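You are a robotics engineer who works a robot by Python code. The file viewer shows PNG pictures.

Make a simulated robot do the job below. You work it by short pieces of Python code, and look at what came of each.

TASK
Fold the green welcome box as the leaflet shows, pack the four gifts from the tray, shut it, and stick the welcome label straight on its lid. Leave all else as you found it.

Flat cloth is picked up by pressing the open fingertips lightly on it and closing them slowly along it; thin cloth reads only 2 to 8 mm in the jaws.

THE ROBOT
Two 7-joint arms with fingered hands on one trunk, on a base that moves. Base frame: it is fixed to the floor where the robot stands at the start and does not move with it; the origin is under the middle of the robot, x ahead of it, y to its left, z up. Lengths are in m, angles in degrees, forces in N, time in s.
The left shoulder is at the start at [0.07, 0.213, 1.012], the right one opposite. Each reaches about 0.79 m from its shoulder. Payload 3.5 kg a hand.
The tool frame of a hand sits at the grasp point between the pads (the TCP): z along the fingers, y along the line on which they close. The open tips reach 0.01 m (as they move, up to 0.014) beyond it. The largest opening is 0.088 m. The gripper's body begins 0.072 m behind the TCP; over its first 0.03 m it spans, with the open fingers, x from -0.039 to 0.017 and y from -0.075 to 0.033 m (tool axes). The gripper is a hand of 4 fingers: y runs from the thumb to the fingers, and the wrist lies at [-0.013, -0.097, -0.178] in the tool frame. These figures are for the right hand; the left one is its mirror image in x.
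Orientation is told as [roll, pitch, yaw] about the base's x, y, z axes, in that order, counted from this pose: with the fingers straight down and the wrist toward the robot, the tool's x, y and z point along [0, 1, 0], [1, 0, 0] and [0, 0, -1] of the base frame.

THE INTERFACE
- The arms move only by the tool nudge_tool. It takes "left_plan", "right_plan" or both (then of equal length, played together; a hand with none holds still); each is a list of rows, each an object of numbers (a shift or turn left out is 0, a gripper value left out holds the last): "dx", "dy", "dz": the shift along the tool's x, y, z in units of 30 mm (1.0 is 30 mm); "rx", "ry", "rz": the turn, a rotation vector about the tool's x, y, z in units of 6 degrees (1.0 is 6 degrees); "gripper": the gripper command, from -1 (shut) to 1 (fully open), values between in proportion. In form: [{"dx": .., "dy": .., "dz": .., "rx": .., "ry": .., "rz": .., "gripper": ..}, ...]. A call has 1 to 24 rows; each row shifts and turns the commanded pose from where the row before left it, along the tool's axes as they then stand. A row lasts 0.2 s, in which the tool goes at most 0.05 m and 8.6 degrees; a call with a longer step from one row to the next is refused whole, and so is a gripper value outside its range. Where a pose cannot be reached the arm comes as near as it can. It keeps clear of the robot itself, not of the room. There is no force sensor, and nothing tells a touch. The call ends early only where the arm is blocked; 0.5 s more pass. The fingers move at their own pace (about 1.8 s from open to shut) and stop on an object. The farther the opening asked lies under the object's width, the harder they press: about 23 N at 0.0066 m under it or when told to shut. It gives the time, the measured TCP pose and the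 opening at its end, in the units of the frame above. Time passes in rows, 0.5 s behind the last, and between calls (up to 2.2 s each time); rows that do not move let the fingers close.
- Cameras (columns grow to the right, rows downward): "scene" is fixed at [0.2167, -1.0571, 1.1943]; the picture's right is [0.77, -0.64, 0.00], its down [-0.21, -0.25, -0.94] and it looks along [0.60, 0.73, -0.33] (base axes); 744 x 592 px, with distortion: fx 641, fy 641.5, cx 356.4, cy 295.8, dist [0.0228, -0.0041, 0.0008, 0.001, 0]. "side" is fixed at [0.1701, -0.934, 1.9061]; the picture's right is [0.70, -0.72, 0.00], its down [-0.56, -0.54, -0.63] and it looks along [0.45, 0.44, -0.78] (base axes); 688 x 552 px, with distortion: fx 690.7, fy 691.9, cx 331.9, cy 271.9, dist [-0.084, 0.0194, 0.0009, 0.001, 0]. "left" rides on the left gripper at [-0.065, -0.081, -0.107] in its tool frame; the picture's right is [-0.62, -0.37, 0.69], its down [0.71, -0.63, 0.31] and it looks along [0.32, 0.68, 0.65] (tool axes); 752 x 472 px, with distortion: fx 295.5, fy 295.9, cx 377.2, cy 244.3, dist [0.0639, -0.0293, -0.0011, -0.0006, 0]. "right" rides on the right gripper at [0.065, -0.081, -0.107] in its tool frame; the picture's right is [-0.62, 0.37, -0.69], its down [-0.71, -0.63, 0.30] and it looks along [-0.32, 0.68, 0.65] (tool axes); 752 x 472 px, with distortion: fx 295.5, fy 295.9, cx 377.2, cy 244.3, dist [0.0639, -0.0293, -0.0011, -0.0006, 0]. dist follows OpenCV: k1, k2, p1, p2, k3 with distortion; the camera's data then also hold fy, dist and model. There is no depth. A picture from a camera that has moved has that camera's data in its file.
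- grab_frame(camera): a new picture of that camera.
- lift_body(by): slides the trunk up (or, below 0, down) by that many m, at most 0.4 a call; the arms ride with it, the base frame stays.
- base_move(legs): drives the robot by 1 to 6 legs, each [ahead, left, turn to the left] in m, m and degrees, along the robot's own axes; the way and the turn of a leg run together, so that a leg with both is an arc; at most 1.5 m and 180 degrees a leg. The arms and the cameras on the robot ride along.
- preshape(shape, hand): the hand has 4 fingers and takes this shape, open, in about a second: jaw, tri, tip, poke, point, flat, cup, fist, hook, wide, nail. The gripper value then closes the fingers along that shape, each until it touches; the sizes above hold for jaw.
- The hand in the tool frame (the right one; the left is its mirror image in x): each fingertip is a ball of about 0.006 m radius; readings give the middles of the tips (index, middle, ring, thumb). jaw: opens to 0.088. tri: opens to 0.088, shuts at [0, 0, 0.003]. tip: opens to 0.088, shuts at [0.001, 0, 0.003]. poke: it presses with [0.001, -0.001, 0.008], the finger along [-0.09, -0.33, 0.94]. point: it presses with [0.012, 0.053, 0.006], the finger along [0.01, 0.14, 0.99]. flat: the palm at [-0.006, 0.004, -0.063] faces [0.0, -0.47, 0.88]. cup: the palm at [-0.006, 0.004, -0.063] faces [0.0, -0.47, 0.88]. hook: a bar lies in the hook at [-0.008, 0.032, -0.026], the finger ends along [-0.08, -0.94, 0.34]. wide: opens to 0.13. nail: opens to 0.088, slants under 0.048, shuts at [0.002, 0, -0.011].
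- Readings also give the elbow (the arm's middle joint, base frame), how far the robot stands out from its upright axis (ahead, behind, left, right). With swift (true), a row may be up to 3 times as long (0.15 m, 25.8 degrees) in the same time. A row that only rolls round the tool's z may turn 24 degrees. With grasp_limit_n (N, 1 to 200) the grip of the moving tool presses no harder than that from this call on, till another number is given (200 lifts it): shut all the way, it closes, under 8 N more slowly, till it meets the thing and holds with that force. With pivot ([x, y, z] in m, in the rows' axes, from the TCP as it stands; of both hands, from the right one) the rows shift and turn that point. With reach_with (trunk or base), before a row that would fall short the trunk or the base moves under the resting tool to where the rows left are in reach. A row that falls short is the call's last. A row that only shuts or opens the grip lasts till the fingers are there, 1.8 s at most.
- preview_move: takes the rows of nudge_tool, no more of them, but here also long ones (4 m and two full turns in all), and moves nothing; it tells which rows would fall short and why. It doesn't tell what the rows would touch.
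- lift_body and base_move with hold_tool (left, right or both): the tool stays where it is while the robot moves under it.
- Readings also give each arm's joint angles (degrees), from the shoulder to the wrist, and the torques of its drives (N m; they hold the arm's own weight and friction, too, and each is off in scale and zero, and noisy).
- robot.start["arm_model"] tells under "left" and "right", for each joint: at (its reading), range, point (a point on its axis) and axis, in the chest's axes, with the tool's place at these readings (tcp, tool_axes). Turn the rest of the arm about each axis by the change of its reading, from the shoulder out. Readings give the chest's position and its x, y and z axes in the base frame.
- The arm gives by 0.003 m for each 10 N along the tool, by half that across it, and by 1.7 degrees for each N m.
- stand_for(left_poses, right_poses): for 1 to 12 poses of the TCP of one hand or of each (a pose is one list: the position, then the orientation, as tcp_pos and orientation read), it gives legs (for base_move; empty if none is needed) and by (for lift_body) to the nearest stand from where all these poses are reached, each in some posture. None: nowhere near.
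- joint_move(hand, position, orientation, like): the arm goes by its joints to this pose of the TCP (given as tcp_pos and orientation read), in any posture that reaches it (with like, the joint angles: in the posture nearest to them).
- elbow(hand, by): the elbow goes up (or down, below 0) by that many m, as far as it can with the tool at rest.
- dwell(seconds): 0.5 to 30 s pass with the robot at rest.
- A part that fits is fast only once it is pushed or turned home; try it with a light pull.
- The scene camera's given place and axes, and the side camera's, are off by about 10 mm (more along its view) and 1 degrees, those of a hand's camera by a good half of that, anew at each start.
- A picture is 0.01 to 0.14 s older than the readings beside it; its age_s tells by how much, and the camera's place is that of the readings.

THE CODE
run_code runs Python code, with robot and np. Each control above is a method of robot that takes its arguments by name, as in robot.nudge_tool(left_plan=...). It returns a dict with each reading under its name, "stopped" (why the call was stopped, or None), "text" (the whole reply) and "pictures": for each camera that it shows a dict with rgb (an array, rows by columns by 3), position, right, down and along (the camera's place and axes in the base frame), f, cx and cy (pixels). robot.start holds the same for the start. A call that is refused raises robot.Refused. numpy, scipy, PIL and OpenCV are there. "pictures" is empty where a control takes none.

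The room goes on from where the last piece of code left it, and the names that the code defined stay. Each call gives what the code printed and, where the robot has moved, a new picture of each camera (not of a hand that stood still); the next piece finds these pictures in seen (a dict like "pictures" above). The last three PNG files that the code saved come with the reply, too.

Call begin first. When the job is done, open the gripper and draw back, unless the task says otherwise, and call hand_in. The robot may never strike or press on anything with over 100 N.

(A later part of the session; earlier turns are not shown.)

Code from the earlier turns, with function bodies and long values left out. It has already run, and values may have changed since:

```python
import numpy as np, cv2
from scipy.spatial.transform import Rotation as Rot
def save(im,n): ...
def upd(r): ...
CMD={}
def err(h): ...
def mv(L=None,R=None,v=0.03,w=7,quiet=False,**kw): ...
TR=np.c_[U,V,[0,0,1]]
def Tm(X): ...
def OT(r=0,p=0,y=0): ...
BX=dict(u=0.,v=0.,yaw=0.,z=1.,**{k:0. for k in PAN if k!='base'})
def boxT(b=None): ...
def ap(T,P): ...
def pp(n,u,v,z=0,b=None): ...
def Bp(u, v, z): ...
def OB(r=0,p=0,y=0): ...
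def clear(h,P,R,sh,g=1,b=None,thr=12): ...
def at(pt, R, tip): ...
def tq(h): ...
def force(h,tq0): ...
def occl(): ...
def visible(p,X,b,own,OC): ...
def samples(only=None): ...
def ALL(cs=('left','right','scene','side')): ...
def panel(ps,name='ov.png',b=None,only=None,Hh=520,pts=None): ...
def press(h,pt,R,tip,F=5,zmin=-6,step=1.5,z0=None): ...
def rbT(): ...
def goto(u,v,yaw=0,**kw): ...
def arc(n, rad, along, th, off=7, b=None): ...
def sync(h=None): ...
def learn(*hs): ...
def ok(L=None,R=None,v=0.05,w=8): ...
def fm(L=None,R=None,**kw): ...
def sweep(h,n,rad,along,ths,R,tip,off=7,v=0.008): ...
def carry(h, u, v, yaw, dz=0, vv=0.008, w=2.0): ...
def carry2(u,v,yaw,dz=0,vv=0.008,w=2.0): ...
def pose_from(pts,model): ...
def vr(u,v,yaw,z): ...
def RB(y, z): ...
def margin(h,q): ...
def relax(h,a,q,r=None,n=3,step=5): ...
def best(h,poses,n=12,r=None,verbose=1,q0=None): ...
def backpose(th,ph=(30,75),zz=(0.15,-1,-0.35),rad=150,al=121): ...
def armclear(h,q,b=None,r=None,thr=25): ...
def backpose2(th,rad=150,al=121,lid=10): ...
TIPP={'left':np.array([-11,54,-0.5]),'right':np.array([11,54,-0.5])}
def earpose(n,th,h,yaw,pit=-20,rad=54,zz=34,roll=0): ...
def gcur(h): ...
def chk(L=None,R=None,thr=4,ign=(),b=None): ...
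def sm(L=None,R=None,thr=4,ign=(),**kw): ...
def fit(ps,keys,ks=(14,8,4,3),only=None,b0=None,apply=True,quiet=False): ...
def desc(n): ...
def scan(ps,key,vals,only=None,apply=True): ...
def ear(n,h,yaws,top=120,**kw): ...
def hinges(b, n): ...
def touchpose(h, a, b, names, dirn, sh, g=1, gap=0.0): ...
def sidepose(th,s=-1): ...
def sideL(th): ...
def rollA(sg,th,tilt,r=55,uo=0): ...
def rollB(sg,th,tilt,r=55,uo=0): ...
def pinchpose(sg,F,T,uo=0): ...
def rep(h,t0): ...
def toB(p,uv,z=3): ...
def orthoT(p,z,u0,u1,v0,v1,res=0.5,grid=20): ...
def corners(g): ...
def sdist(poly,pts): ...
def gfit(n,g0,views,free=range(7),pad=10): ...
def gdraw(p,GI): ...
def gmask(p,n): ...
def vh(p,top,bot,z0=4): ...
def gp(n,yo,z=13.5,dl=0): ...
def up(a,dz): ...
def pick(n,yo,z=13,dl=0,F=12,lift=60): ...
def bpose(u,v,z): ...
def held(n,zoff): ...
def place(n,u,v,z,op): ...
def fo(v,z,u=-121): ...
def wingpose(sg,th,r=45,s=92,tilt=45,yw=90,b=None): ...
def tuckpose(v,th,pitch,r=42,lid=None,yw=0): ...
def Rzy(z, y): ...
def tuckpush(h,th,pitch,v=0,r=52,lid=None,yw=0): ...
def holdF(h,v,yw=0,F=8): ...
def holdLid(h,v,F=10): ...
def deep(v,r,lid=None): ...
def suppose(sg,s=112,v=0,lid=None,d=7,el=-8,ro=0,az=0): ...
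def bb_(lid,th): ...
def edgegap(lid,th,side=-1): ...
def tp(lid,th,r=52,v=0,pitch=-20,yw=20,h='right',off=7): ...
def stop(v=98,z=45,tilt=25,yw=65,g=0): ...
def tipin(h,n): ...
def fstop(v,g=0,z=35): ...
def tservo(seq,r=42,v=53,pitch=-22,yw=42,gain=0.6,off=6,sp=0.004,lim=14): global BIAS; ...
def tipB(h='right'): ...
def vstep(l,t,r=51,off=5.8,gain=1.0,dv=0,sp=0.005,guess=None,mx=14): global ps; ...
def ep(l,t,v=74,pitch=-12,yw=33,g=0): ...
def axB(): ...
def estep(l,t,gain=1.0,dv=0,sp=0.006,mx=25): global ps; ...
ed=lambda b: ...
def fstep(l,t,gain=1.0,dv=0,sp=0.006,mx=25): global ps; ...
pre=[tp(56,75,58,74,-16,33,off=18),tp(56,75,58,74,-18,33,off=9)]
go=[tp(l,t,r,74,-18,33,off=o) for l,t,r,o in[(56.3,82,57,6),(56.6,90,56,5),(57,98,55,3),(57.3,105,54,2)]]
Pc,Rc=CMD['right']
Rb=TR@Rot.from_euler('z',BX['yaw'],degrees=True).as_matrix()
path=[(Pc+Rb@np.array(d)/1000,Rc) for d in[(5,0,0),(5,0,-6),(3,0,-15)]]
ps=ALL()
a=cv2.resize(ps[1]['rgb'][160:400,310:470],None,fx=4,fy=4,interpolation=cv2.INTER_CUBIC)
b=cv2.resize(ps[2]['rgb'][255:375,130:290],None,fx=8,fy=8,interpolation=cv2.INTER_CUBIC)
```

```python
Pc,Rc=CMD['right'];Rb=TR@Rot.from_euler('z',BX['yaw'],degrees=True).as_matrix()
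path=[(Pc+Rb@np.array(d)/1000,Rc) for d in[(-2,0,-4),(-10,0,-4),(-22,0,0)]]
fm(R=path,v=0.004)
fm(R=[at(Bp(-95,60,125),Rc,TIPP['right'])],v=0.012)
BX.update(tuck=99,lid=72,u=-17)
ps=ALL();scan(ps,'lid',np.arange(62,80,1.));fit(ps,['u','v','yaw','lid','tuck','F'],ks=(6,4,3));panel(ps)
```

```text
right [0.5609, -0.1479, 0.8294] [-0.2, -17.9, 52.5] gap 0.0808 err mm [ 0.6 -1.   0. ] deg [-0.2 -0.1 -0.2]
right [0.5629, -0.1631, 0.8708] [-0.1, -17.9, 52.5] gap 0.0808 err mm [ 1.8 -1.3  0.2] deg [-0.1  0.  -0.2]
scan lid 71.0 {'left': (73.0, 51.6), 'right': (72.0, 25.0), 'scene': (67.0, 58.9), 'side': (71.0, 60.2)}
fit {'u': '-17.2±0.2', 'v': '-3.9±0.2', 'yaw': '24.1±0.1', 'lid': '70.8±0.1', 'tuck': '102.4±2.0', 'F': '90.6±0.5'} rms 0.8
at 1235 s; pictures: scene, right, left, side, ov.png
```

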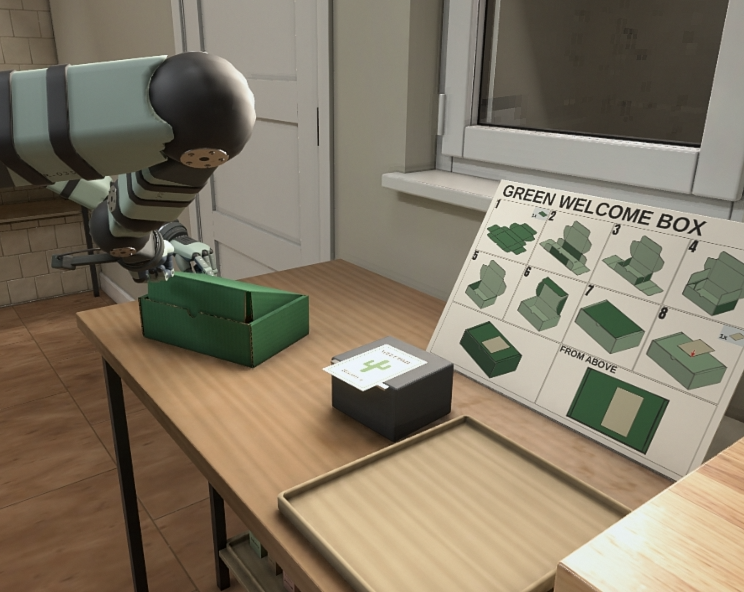

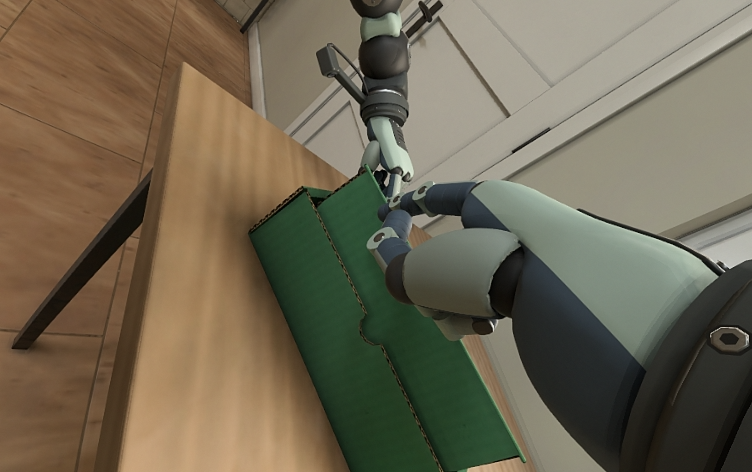

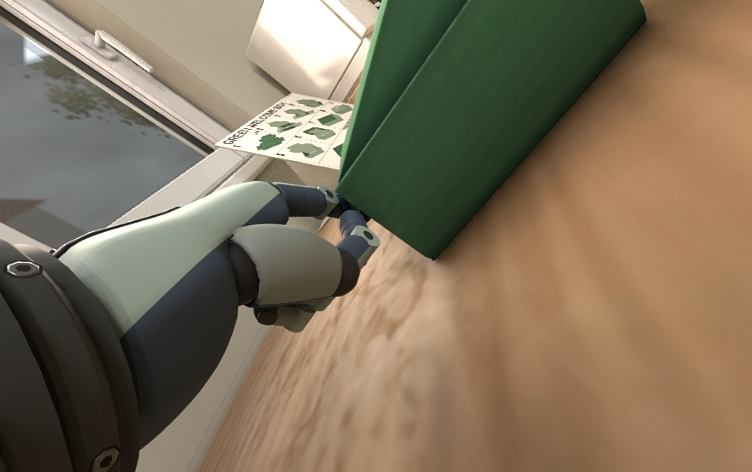

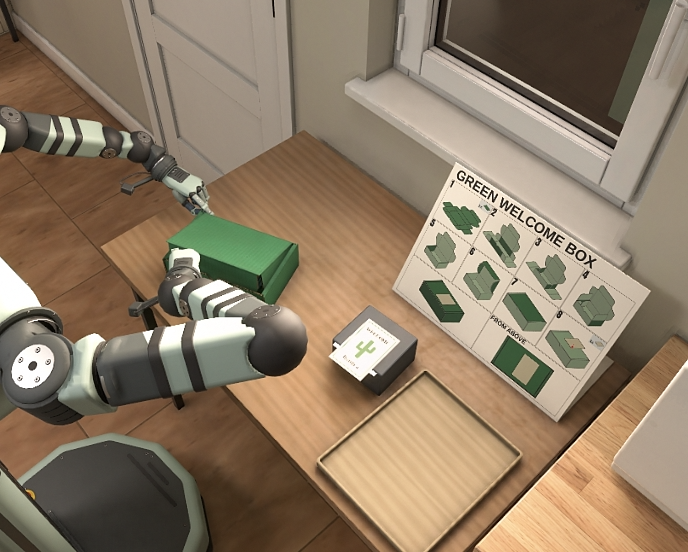

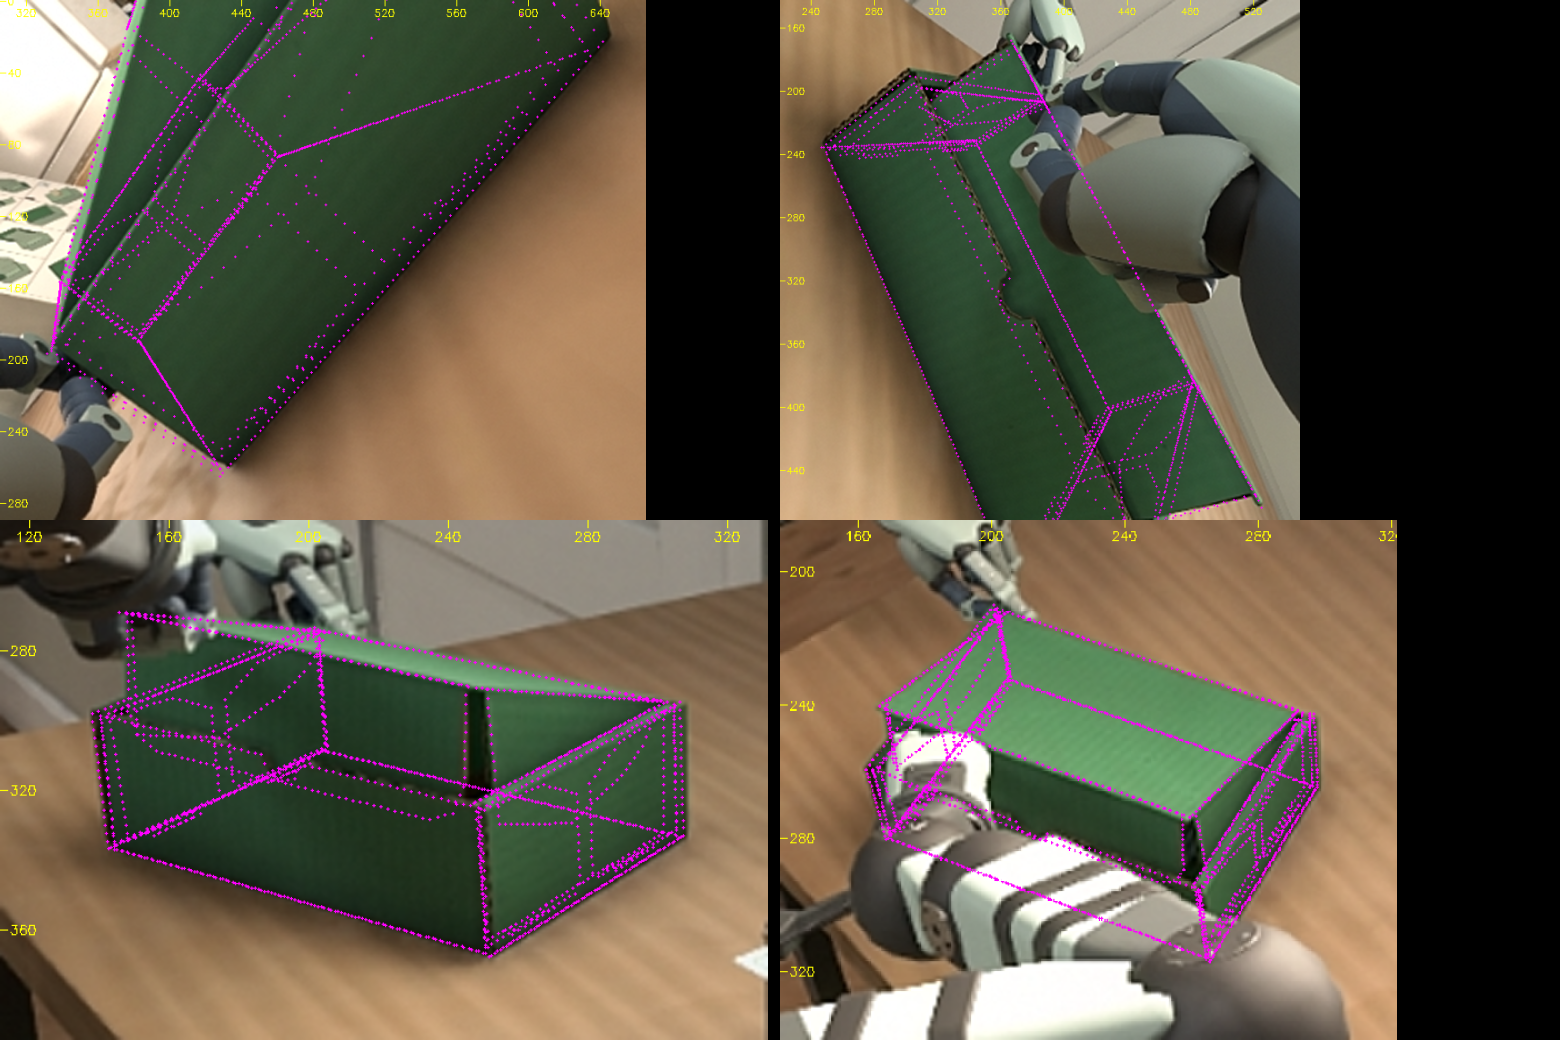

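```python
BX['u']=-18.5
def lp(l,v=10,off=7.3,x=270,pitch=-10,yw=25): return at(pp('lid',x,v,-off,bb_(l,95)),OB(0,pitch,yw),TIPP['right'])
pre=[at(Bp(-88,45,145),OB(0,-14,30),TIPP['right']),lp(71.5,off=26),lp(71.5,off=10)]
print(chk(R=pre,thr=2))
go=[lp(l) for l in (74,78,82,86)]
print([clear('right',*p,'point',gcur('right'),b=bb_(l,95),thr=5) for l,p in zip((74,78,82,86),go)])
print(ok(R=pre+go+[lp(91)]))
fm(R=pre,v=0.012);t0=tq('right')
fm(R=go,v=0.005)
print(force('right',t0))
BX.update(tuck=93,lid=85)
ps=ALL();scan(ps,'lid',np.arange(78,92,1.));fit(ps,['u','v','yaw','lid','F'],ks=(6,4,3));panel(ps)
print(tipin('right','lid'))
```

```text
{('right', 'lid'): (1.0, 'index', 9, 10)}
[{'lid': (-0.1, 'index')}, {'lid': (-0.2, 'index')}, {'lid': (-0.2, 'index')}, {'lid': (-0.2, 'index')}]
True
right [0.6163, -0.1923, 0.8728] [0.1, -10.1, 46.0] gap 0.0808 err mm [-0.3 -0.4 -0.4] deg [0.1 0.  0.2]
right [0.6105, -0.1947, 0.8428] [0.1, -9.8, 45.8] gap 0.0 err mm [2.5 0.5 3.1] deg [-0.1  0.2  0. ]
[2.7931 2.1228 0.335 ]
scan lid 83.0 {'left': (83.0, 33.5), 'right': (83.0, 53.4), 'scene': (84.0, 57.9), 'side': (83.0, 8.8)}
fit {'u': '-17.5±0.1', 'v': '-3.8±0.1', 'yaw': '24.3±0.1', 'lid': '83.2±0.1', 'F': '90.0±0.3'} rms 0.84
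[269.1167  10.4237  -3.122 ]
at 1239 s; pictures: scene, right, side, ov.png
```

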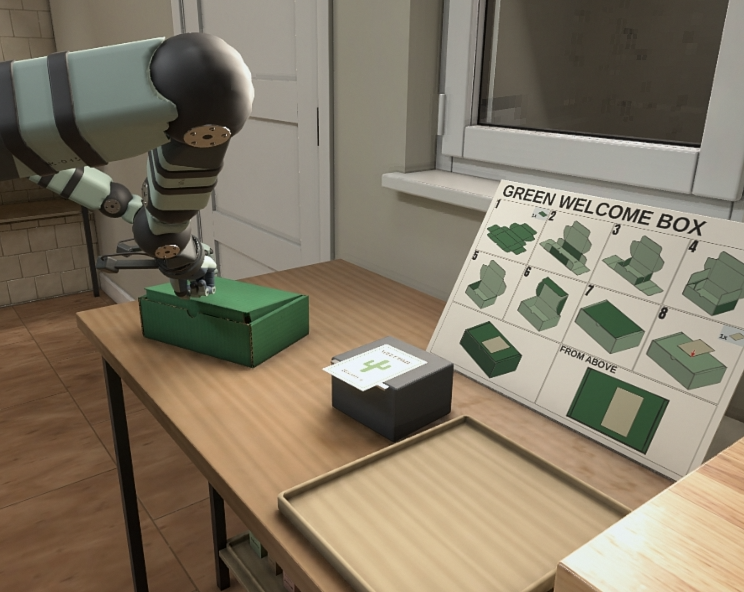

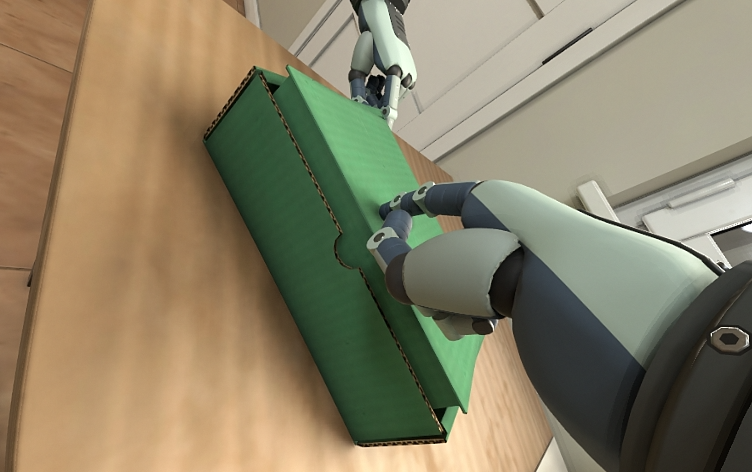

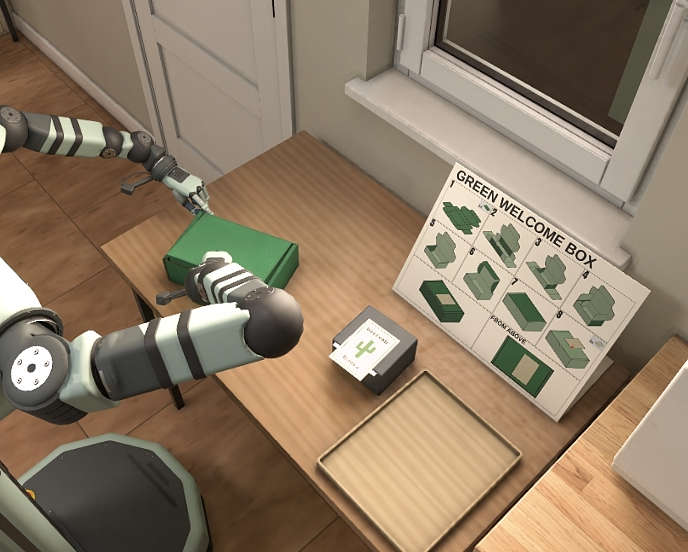

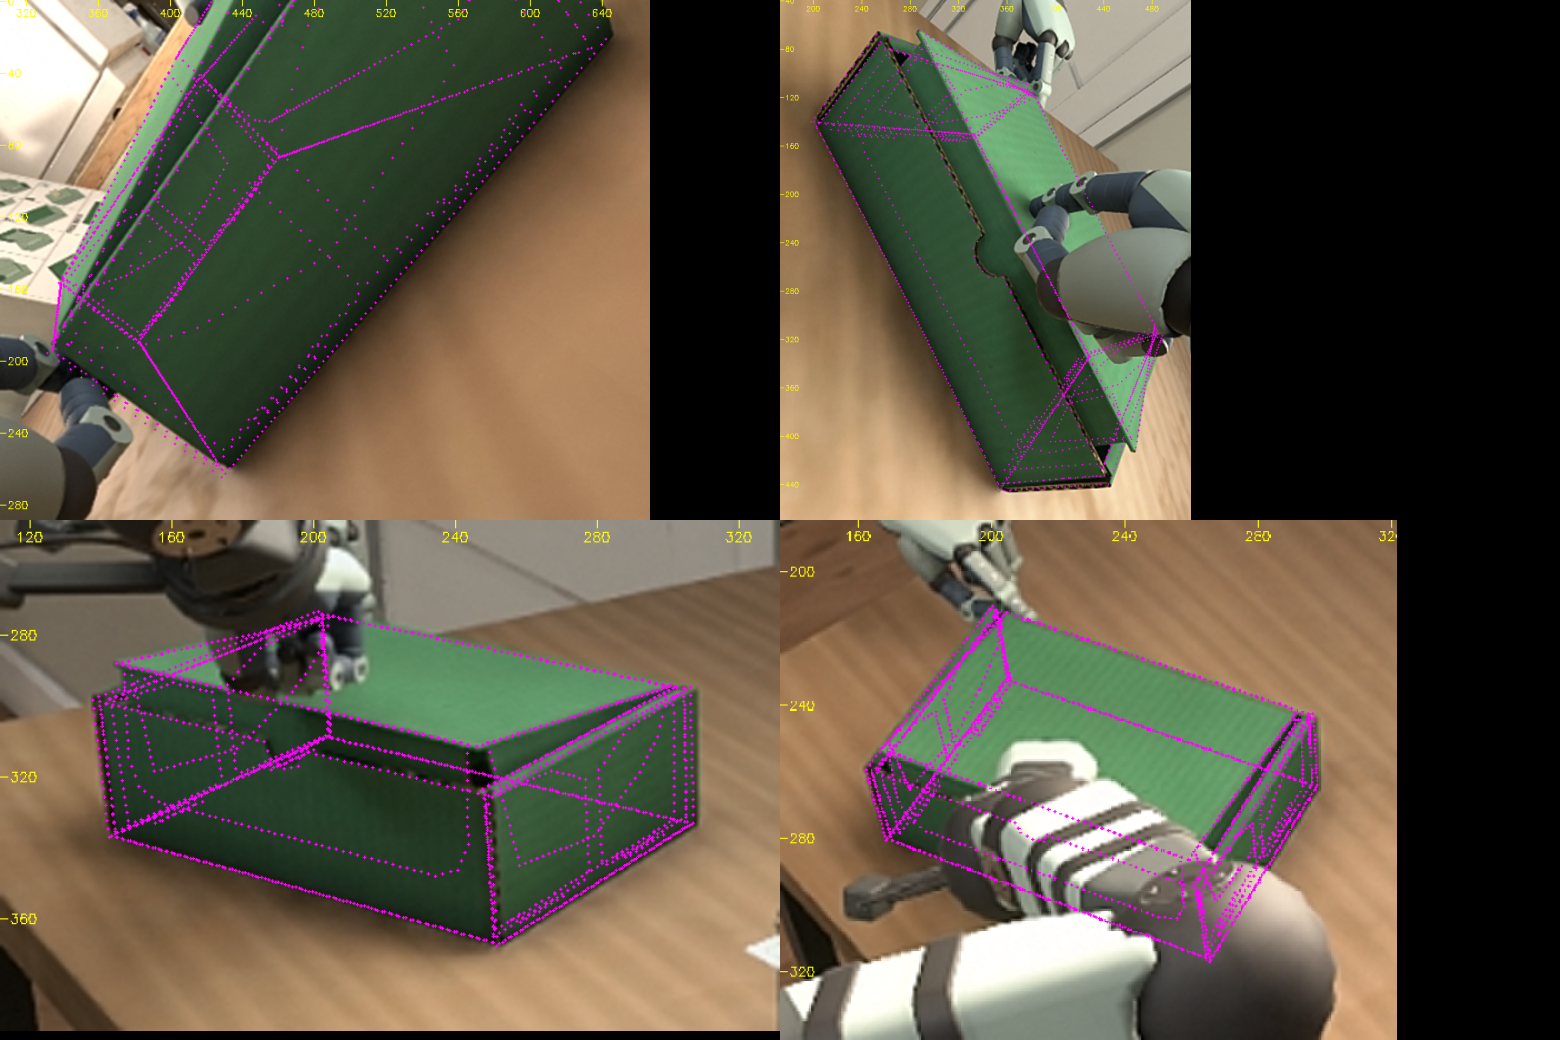

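```python
t0=tq('right')
for l in (89,91.5,93):
    mv(R=lp(l),v=0.004,quiet=True)
    BX['lid']=l-3;ps=ALL();fit(ps,['u','v','yaw','lid'],ks=(5,3),quiet=True)
    print(l,round(BX['lid'],1),np.round(force('right',t0),1),np.round(err('right')[0]*1000,1),np.round(err('right')[1],1),np.round(tipB(),1))
panel(ps)
```

```text
89 86.7 [-0.7 -0.1  0.7] [0.2 0.1 0.7] [-0.1  0.2 -0.2] [-51.3  10.5  79.6]
91.5 89.6 [-0.1  0.7 -0.5] [-0.5  0.3  0.5] [-0.1  0.3 -0.3] [-53.1   9.1  73.9]
93 91.1 [ 0.8  1.5 -2.3] [ 0.1  0.3 -0.1] [-0.1  0.3 -0.4] [-53.1  10.1  70. ]
at 1241 s; pictures: scene, right, side, ov.png
```

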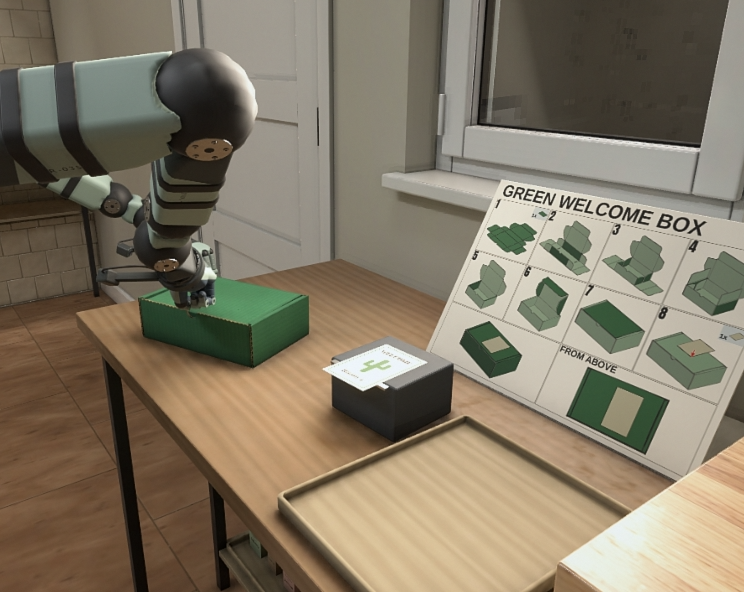

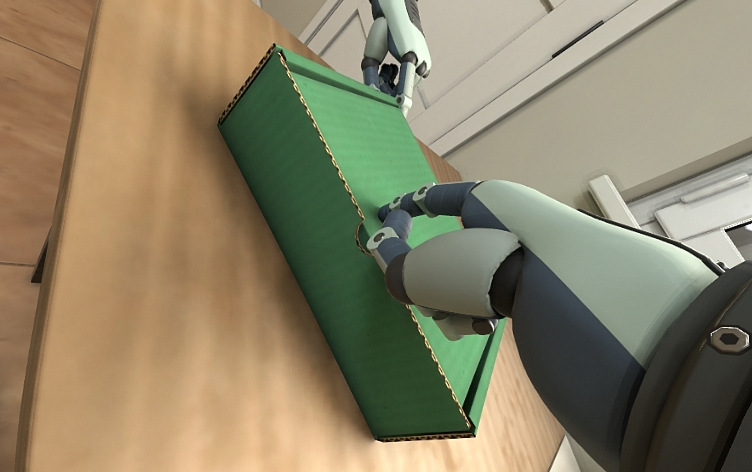

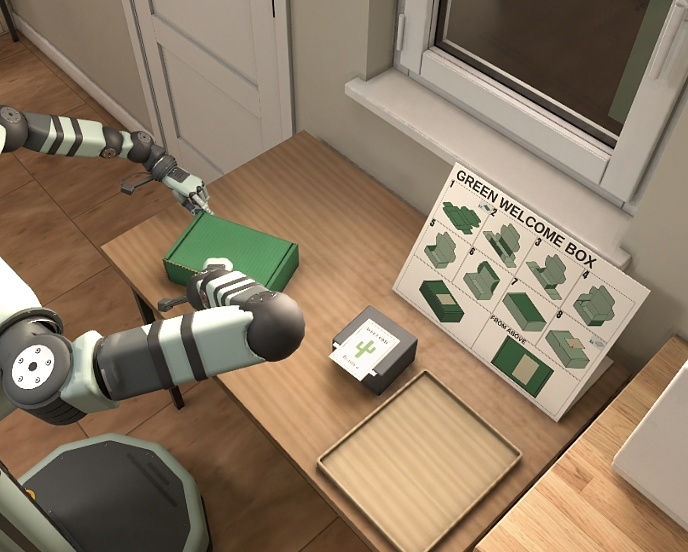

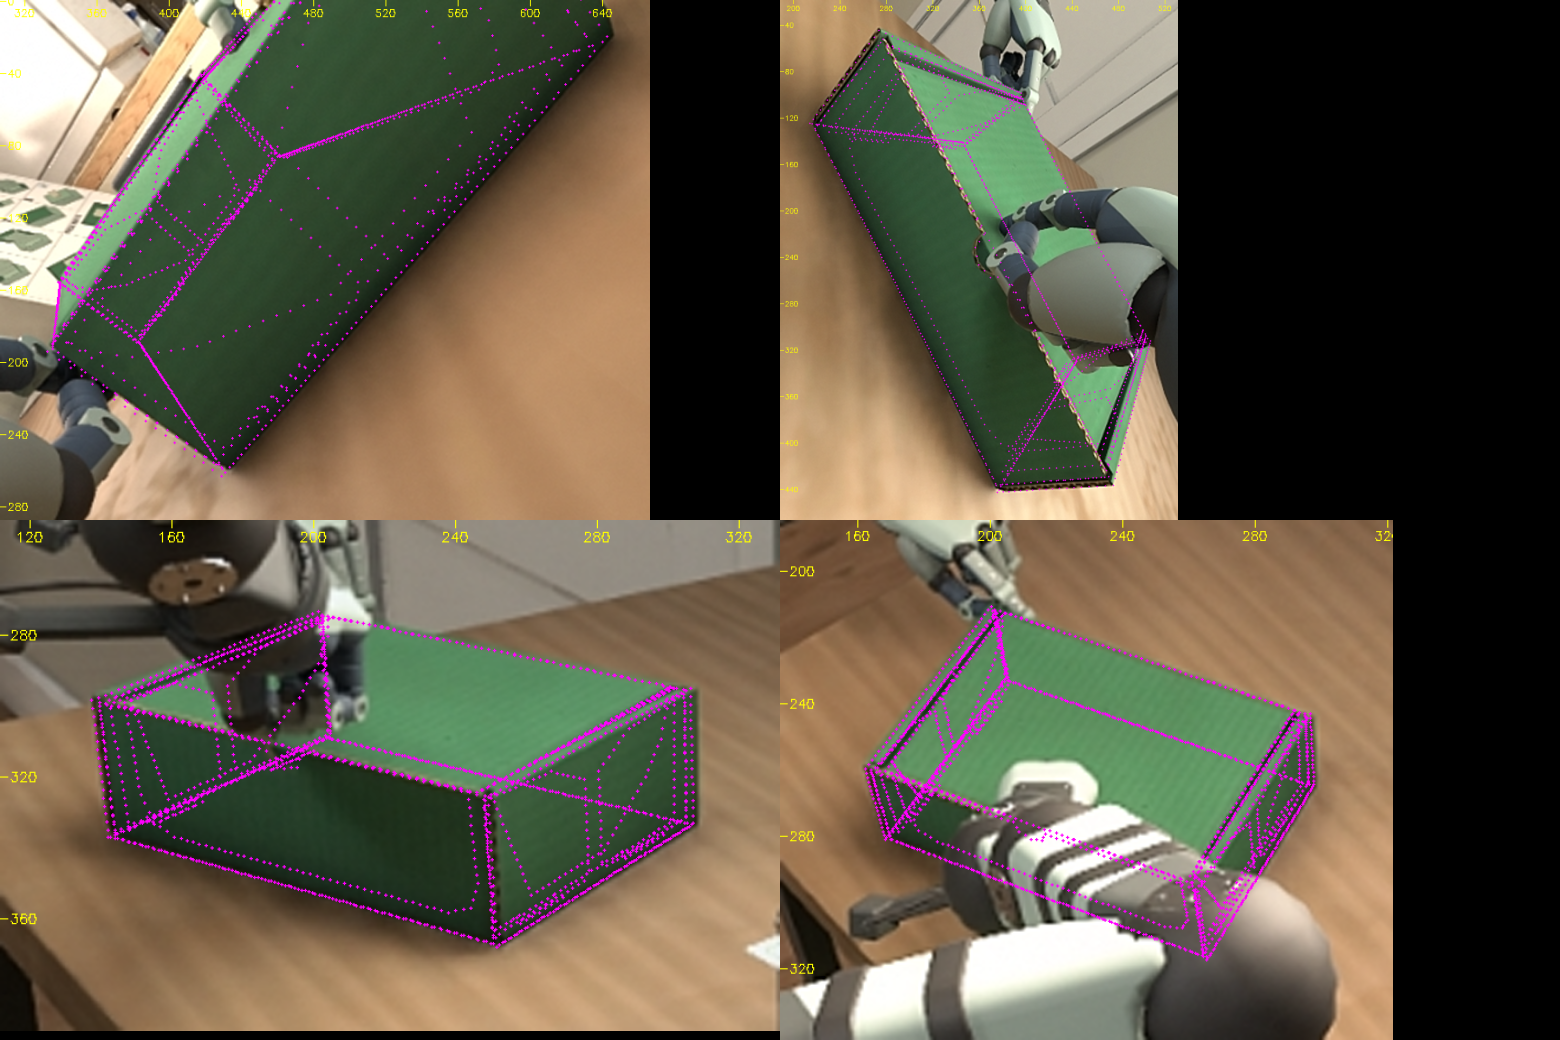

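```python
upd(robot.dwell(seconds=5))
fm(R=[lp(89),lp(84),lp(84,off=40)],v=0.008)
BX['lid']=90
ps=ALL();fit(ps,['u','v','yaw','lid','F'],ks=(5,3));
upd(robot.dwell(seconds=10))
ps=ALL();fit(ps,['u','v','yaw','lid','F'],ks=(5,3));panel(ps)
```

```text
right [0.6121, -0.195, 0.8763] [0.0, -9.7, 45.9] gap 0.0807 err mm [-0.6 -0.4 -0.2] deg [-0.2  0.2 -0. ]
fit {'u': '-17.4±0.1', 'v': '-4.0±0.1', 'yaw': '24.1±0.1', 'lid': '91.3±0.0', 'F': '89.4±0.3'} rms 0.79
fit {'u': '-17.4±0.1', 'v': '-3.9±0.1', 'yaw': '24.0±0.1', 'lid': '91.3±0.0', 'F': '89.3±0.2'} rms 0.8
at 1258 s; pictures: scene, right, side, ov.png
```

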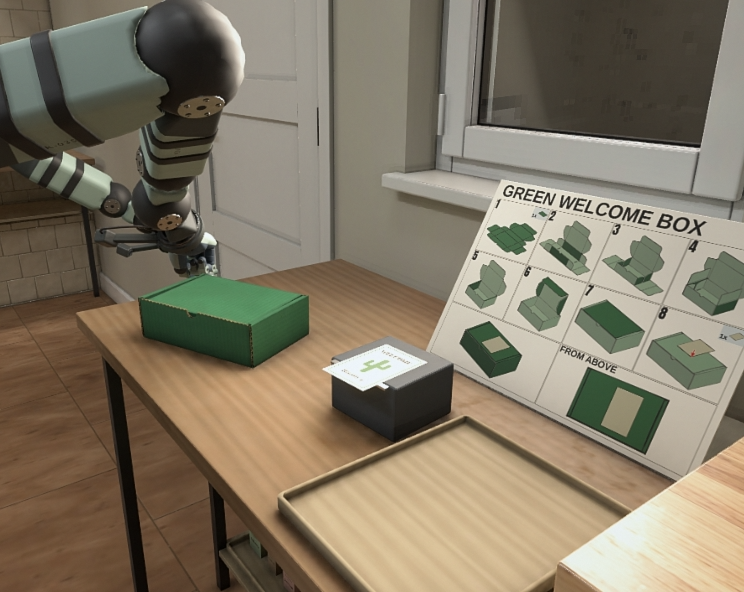

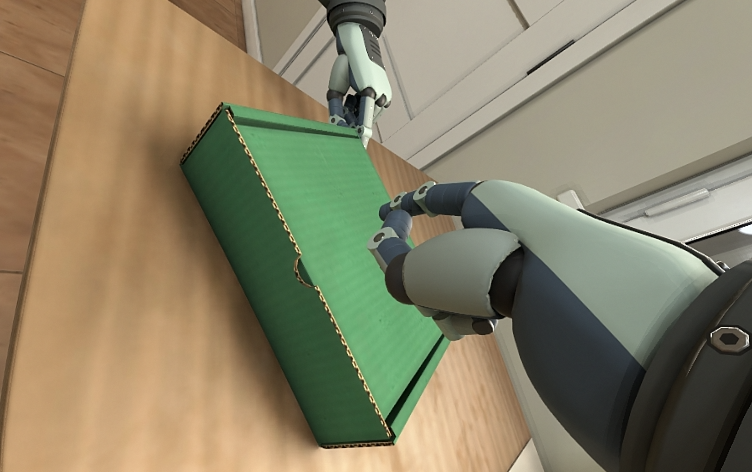

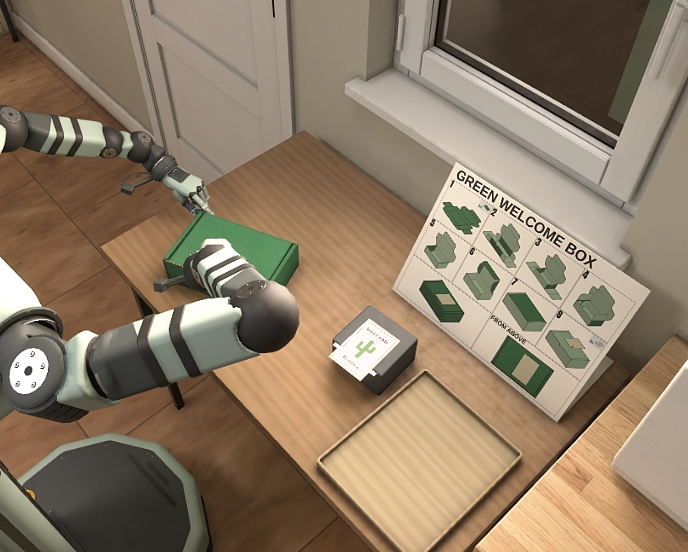

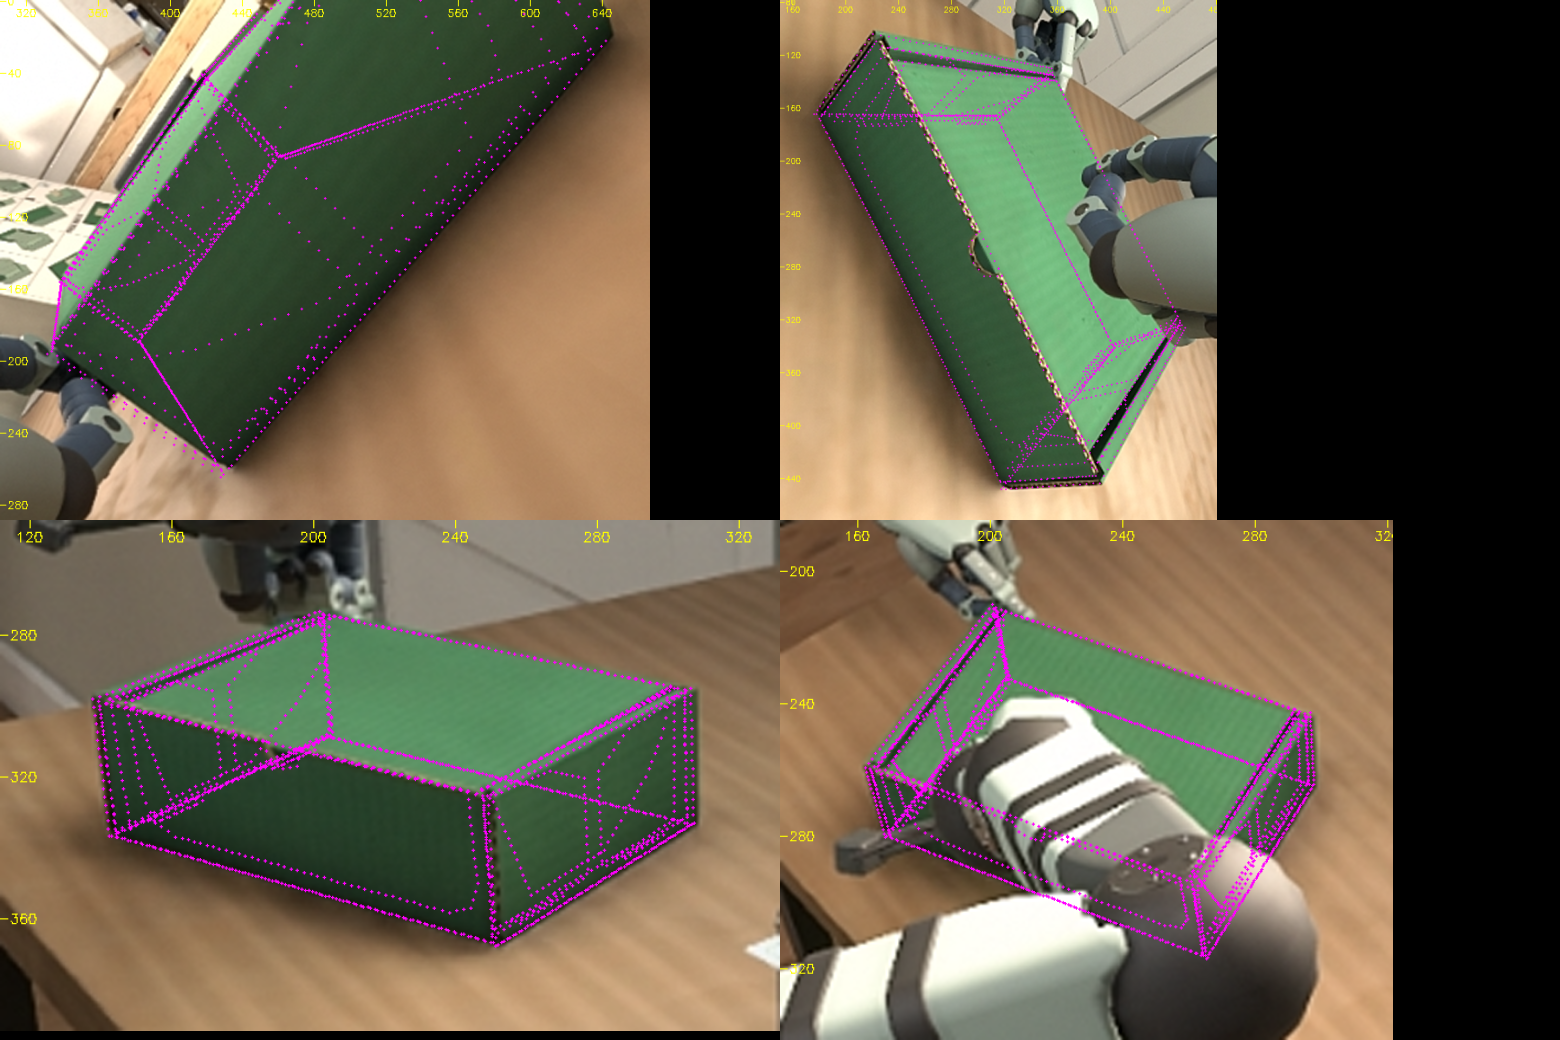

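```python
BX.update(u=-18.5,tuck=89,WL=88,WR=88)
def sidep(h,g,yaw=None,z=38,uu=55):
    y0=BX['yaw']
    if yaw is not None: BX['yaw']=yaw
    s=1 if h=='left' else -1
    p=Bp(s*uu,s*(123.5+g),z);BX['yaw']=y0
    return at(p,OT(0,-25,-55 if h=='left' else 70),TIPP[h])
pl=[stop(98,45,25,95,14),at(Bp(100,140,55),OT(0,-25,-65),TIPP['left']),sidep('left',14,z=45),sidep('left',5)]
pr=[at(Bp(-55,-90,135),OT(0,-15,55),TIPP['right']),at(Bp(-55,-145,110),OT(0,-25,70),TIPP['right']),sidep('right',14,z=45),sidep('right',5)]
print(chk(L=pl,thr=3),ok(L=pl));print(chk(R=pr,thr=3),ok(R=pr))
for y in (24,12,0):
    b=dict(BX);b['yaw']=y
    print(y,[clear(h,*sidep(h,0,y),'point',gcur(h),b=b,thr=8) for h in('left','right')])
print(ok(L=pl+[sidep('left',0,y) for y in(24,12,0)],R=pr+[sidep('right',0,y) for y in(24,12,0)]))
```

```text
{} True
{('right', 'label'): (-0.7, 'flange', 21, 22), ('right', 'disp'): (1.6, 'flange', 21, 22)} True
24 [{'eBL': (3.8, 'index'), 'SL': (0.8, 'index'), 'IL': (7.3, 'index')}, {'eFR': (3.8, 'index'), 'SR': (0.8, 'index'), 'IR': (7.3, 'index'), 'disp': (4.5, 'flange'), 'label': (2.1, 'flange')}]
12 [{'eBL': (3.8, 'index'), 'SL': (0.8, 'index'), 'IL': (7.3, 'index')}, {'eFR': (3.8, 'index'), 'SR': (0.8, 'index'), 'IR': (7.3, 'index')}]
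0 [{'eBL': (3.8, 'index'), 'SL': (0.8, 'index'), 'IL': (7.3, 'index')}, {'eFR': (3.8, 'index'), 'SR': (0.8, 'index'), 'IR': (7.3, 'index')}]
True
at 1258 s; pictures: scene, side
```

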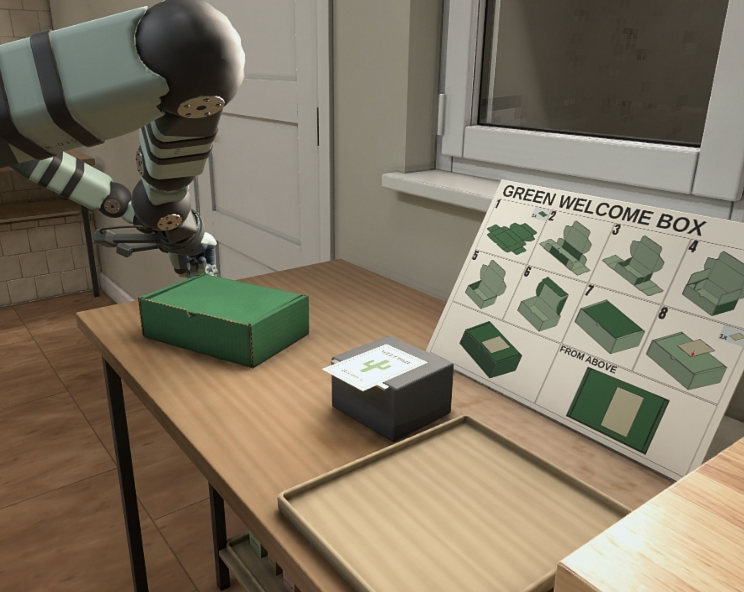

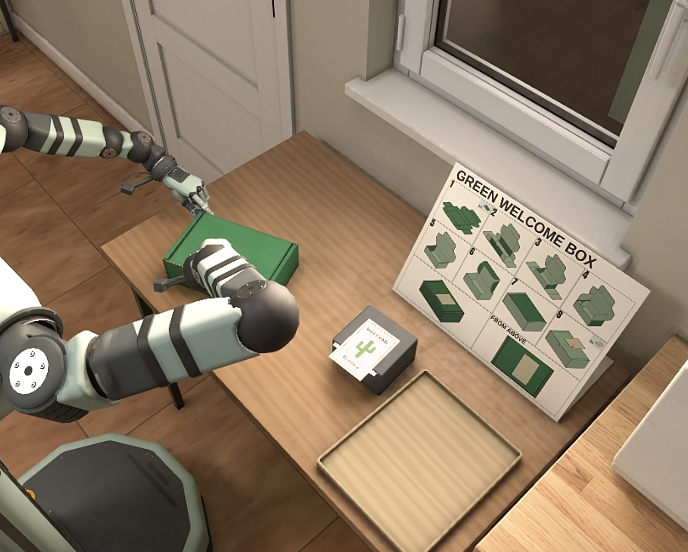

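```python
def sidep(h,g,yaw=None,z=38,uu=55):
    y0=BX['yaw']
    if yaw is not None: BX['yaw']=yaw
    s=1 if h=='left' else -1
    p=Bp(s*uu,s*(123.5+g),z);BX['yaw']=y0
    return at(p,OT(0,-25,-55) if h=='left' else OT(0,-10,42),TIPP[h])
pr=[at(Bp(-55,-90,135),OT(0,-10,45),TIPP['right']),at(Bp(-55,-145,110),OT(0,-10,42),TIPP['right']),sidep('right',14,z=45),sidep('right',5)]
print(chk(R=pr,thr=15,ign=('SR','eFR','IR','TR','WR','F','lid')),chk(R=pr,thr=3),ok(R=pr))
for y in (24,12,0):
    b=dict(BX);b['yaw']=y
    print(y,[clear(h,*sidep(h,0,y),'point',gcur(h),b=b,thr=8) for h in('left','right')])
sm(L=pl,R=pr,thr=2,v=0.018)
ys=(24,20,16,12,8,4,1)
fm(L=[sidep('left',0,y) for y in ys],R=[sidep('right',0,y) for y in ys],v=0.004)
fm(L=[sidep('left',15,1)],R=[sidep('right',15,1)],v=0.006)
BX['yaw']=3
ps=ALL();fit(ps,['u','v','yaw','lid'],ks=(10,6,3));panel(ps)
```

```text
{} {} True
24 [{'eBL': (3.8, 'index'), 'SL': (0.8, 'index'), 'IL': (7.3, 'index')}, {'eFR': (4.0, 'index'), 'SR': (1.0, 'index'), 'TR': (5.3, 'index'), 'IR': (7.5, 'index')}]
12 [{'eBL': (3.8, 'index'), 'SL': (0.8, 'index'), 'IL': (7.3, 'index')}, {'eFR': (4.0, 'index'), 'SR': (1.0, 'index'), 'TR': (6.7, 'index'), 'IR': (7.5, 'index')}]
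0 [{'eBL': (3.8, 'index'), 'SL': (0.8, 'index'), 'IL': (7.3, 'index')}, {'eFR': (3.9, 'index'), 'SR': (0.9, 'index'), 'TR': (7.8, 'index'), 'IR': (7.4, 'index')}]
left [0.6779, 0.0452, 0.7777] [0.0, -24.8, -58.2] gap 0.0002 err mm [-0.1 -0.9  0.2] deg [0.2 0.1 0.1]
right [0.647, -0.3229, 0.7897] [0.0, -9.9, 38.8] gap 0.0807 err mm [-0.8 -0.7 -1.2] deg [-0.1  0.1  0.1]
left [0.7307, 0.0267, 0.7779] [-0.1, -24.9, -58.1] gap 0.0002 err mm [-1.2 -1.   0.4] deg [0.  0.1 0.1]
right [0.5943, -0.3037, 0.7899] [0.2, -9.9, 38.5] gap 0.0 err mm [ 0.4  0.1 -1. ] deg [ 0.1  0.2 -0.2]
left [0.7327, 0.0421, 0.7787] [-0.1, -24.7, -58.2] gap 0.0808 err mm [ 0.2 -0.5  1.2] deg [0.2 0.2 0. ]
right [0.5933, -0.3196, 0.7912] [0.0, -9.8, 38.7] gap 0.0805 err mm [ 0.  -0.8  0.3] deg [-0.1  0.2 -0. ]
fit {'u': '-16.6±0.1', 'v': '-5.4±0.2', 'yaw': '-0.4±0.1', 'lid': '92.3±0.3'} rms 0.93
at 1267 s; pictures: scene, right, left, side, ov.png
```

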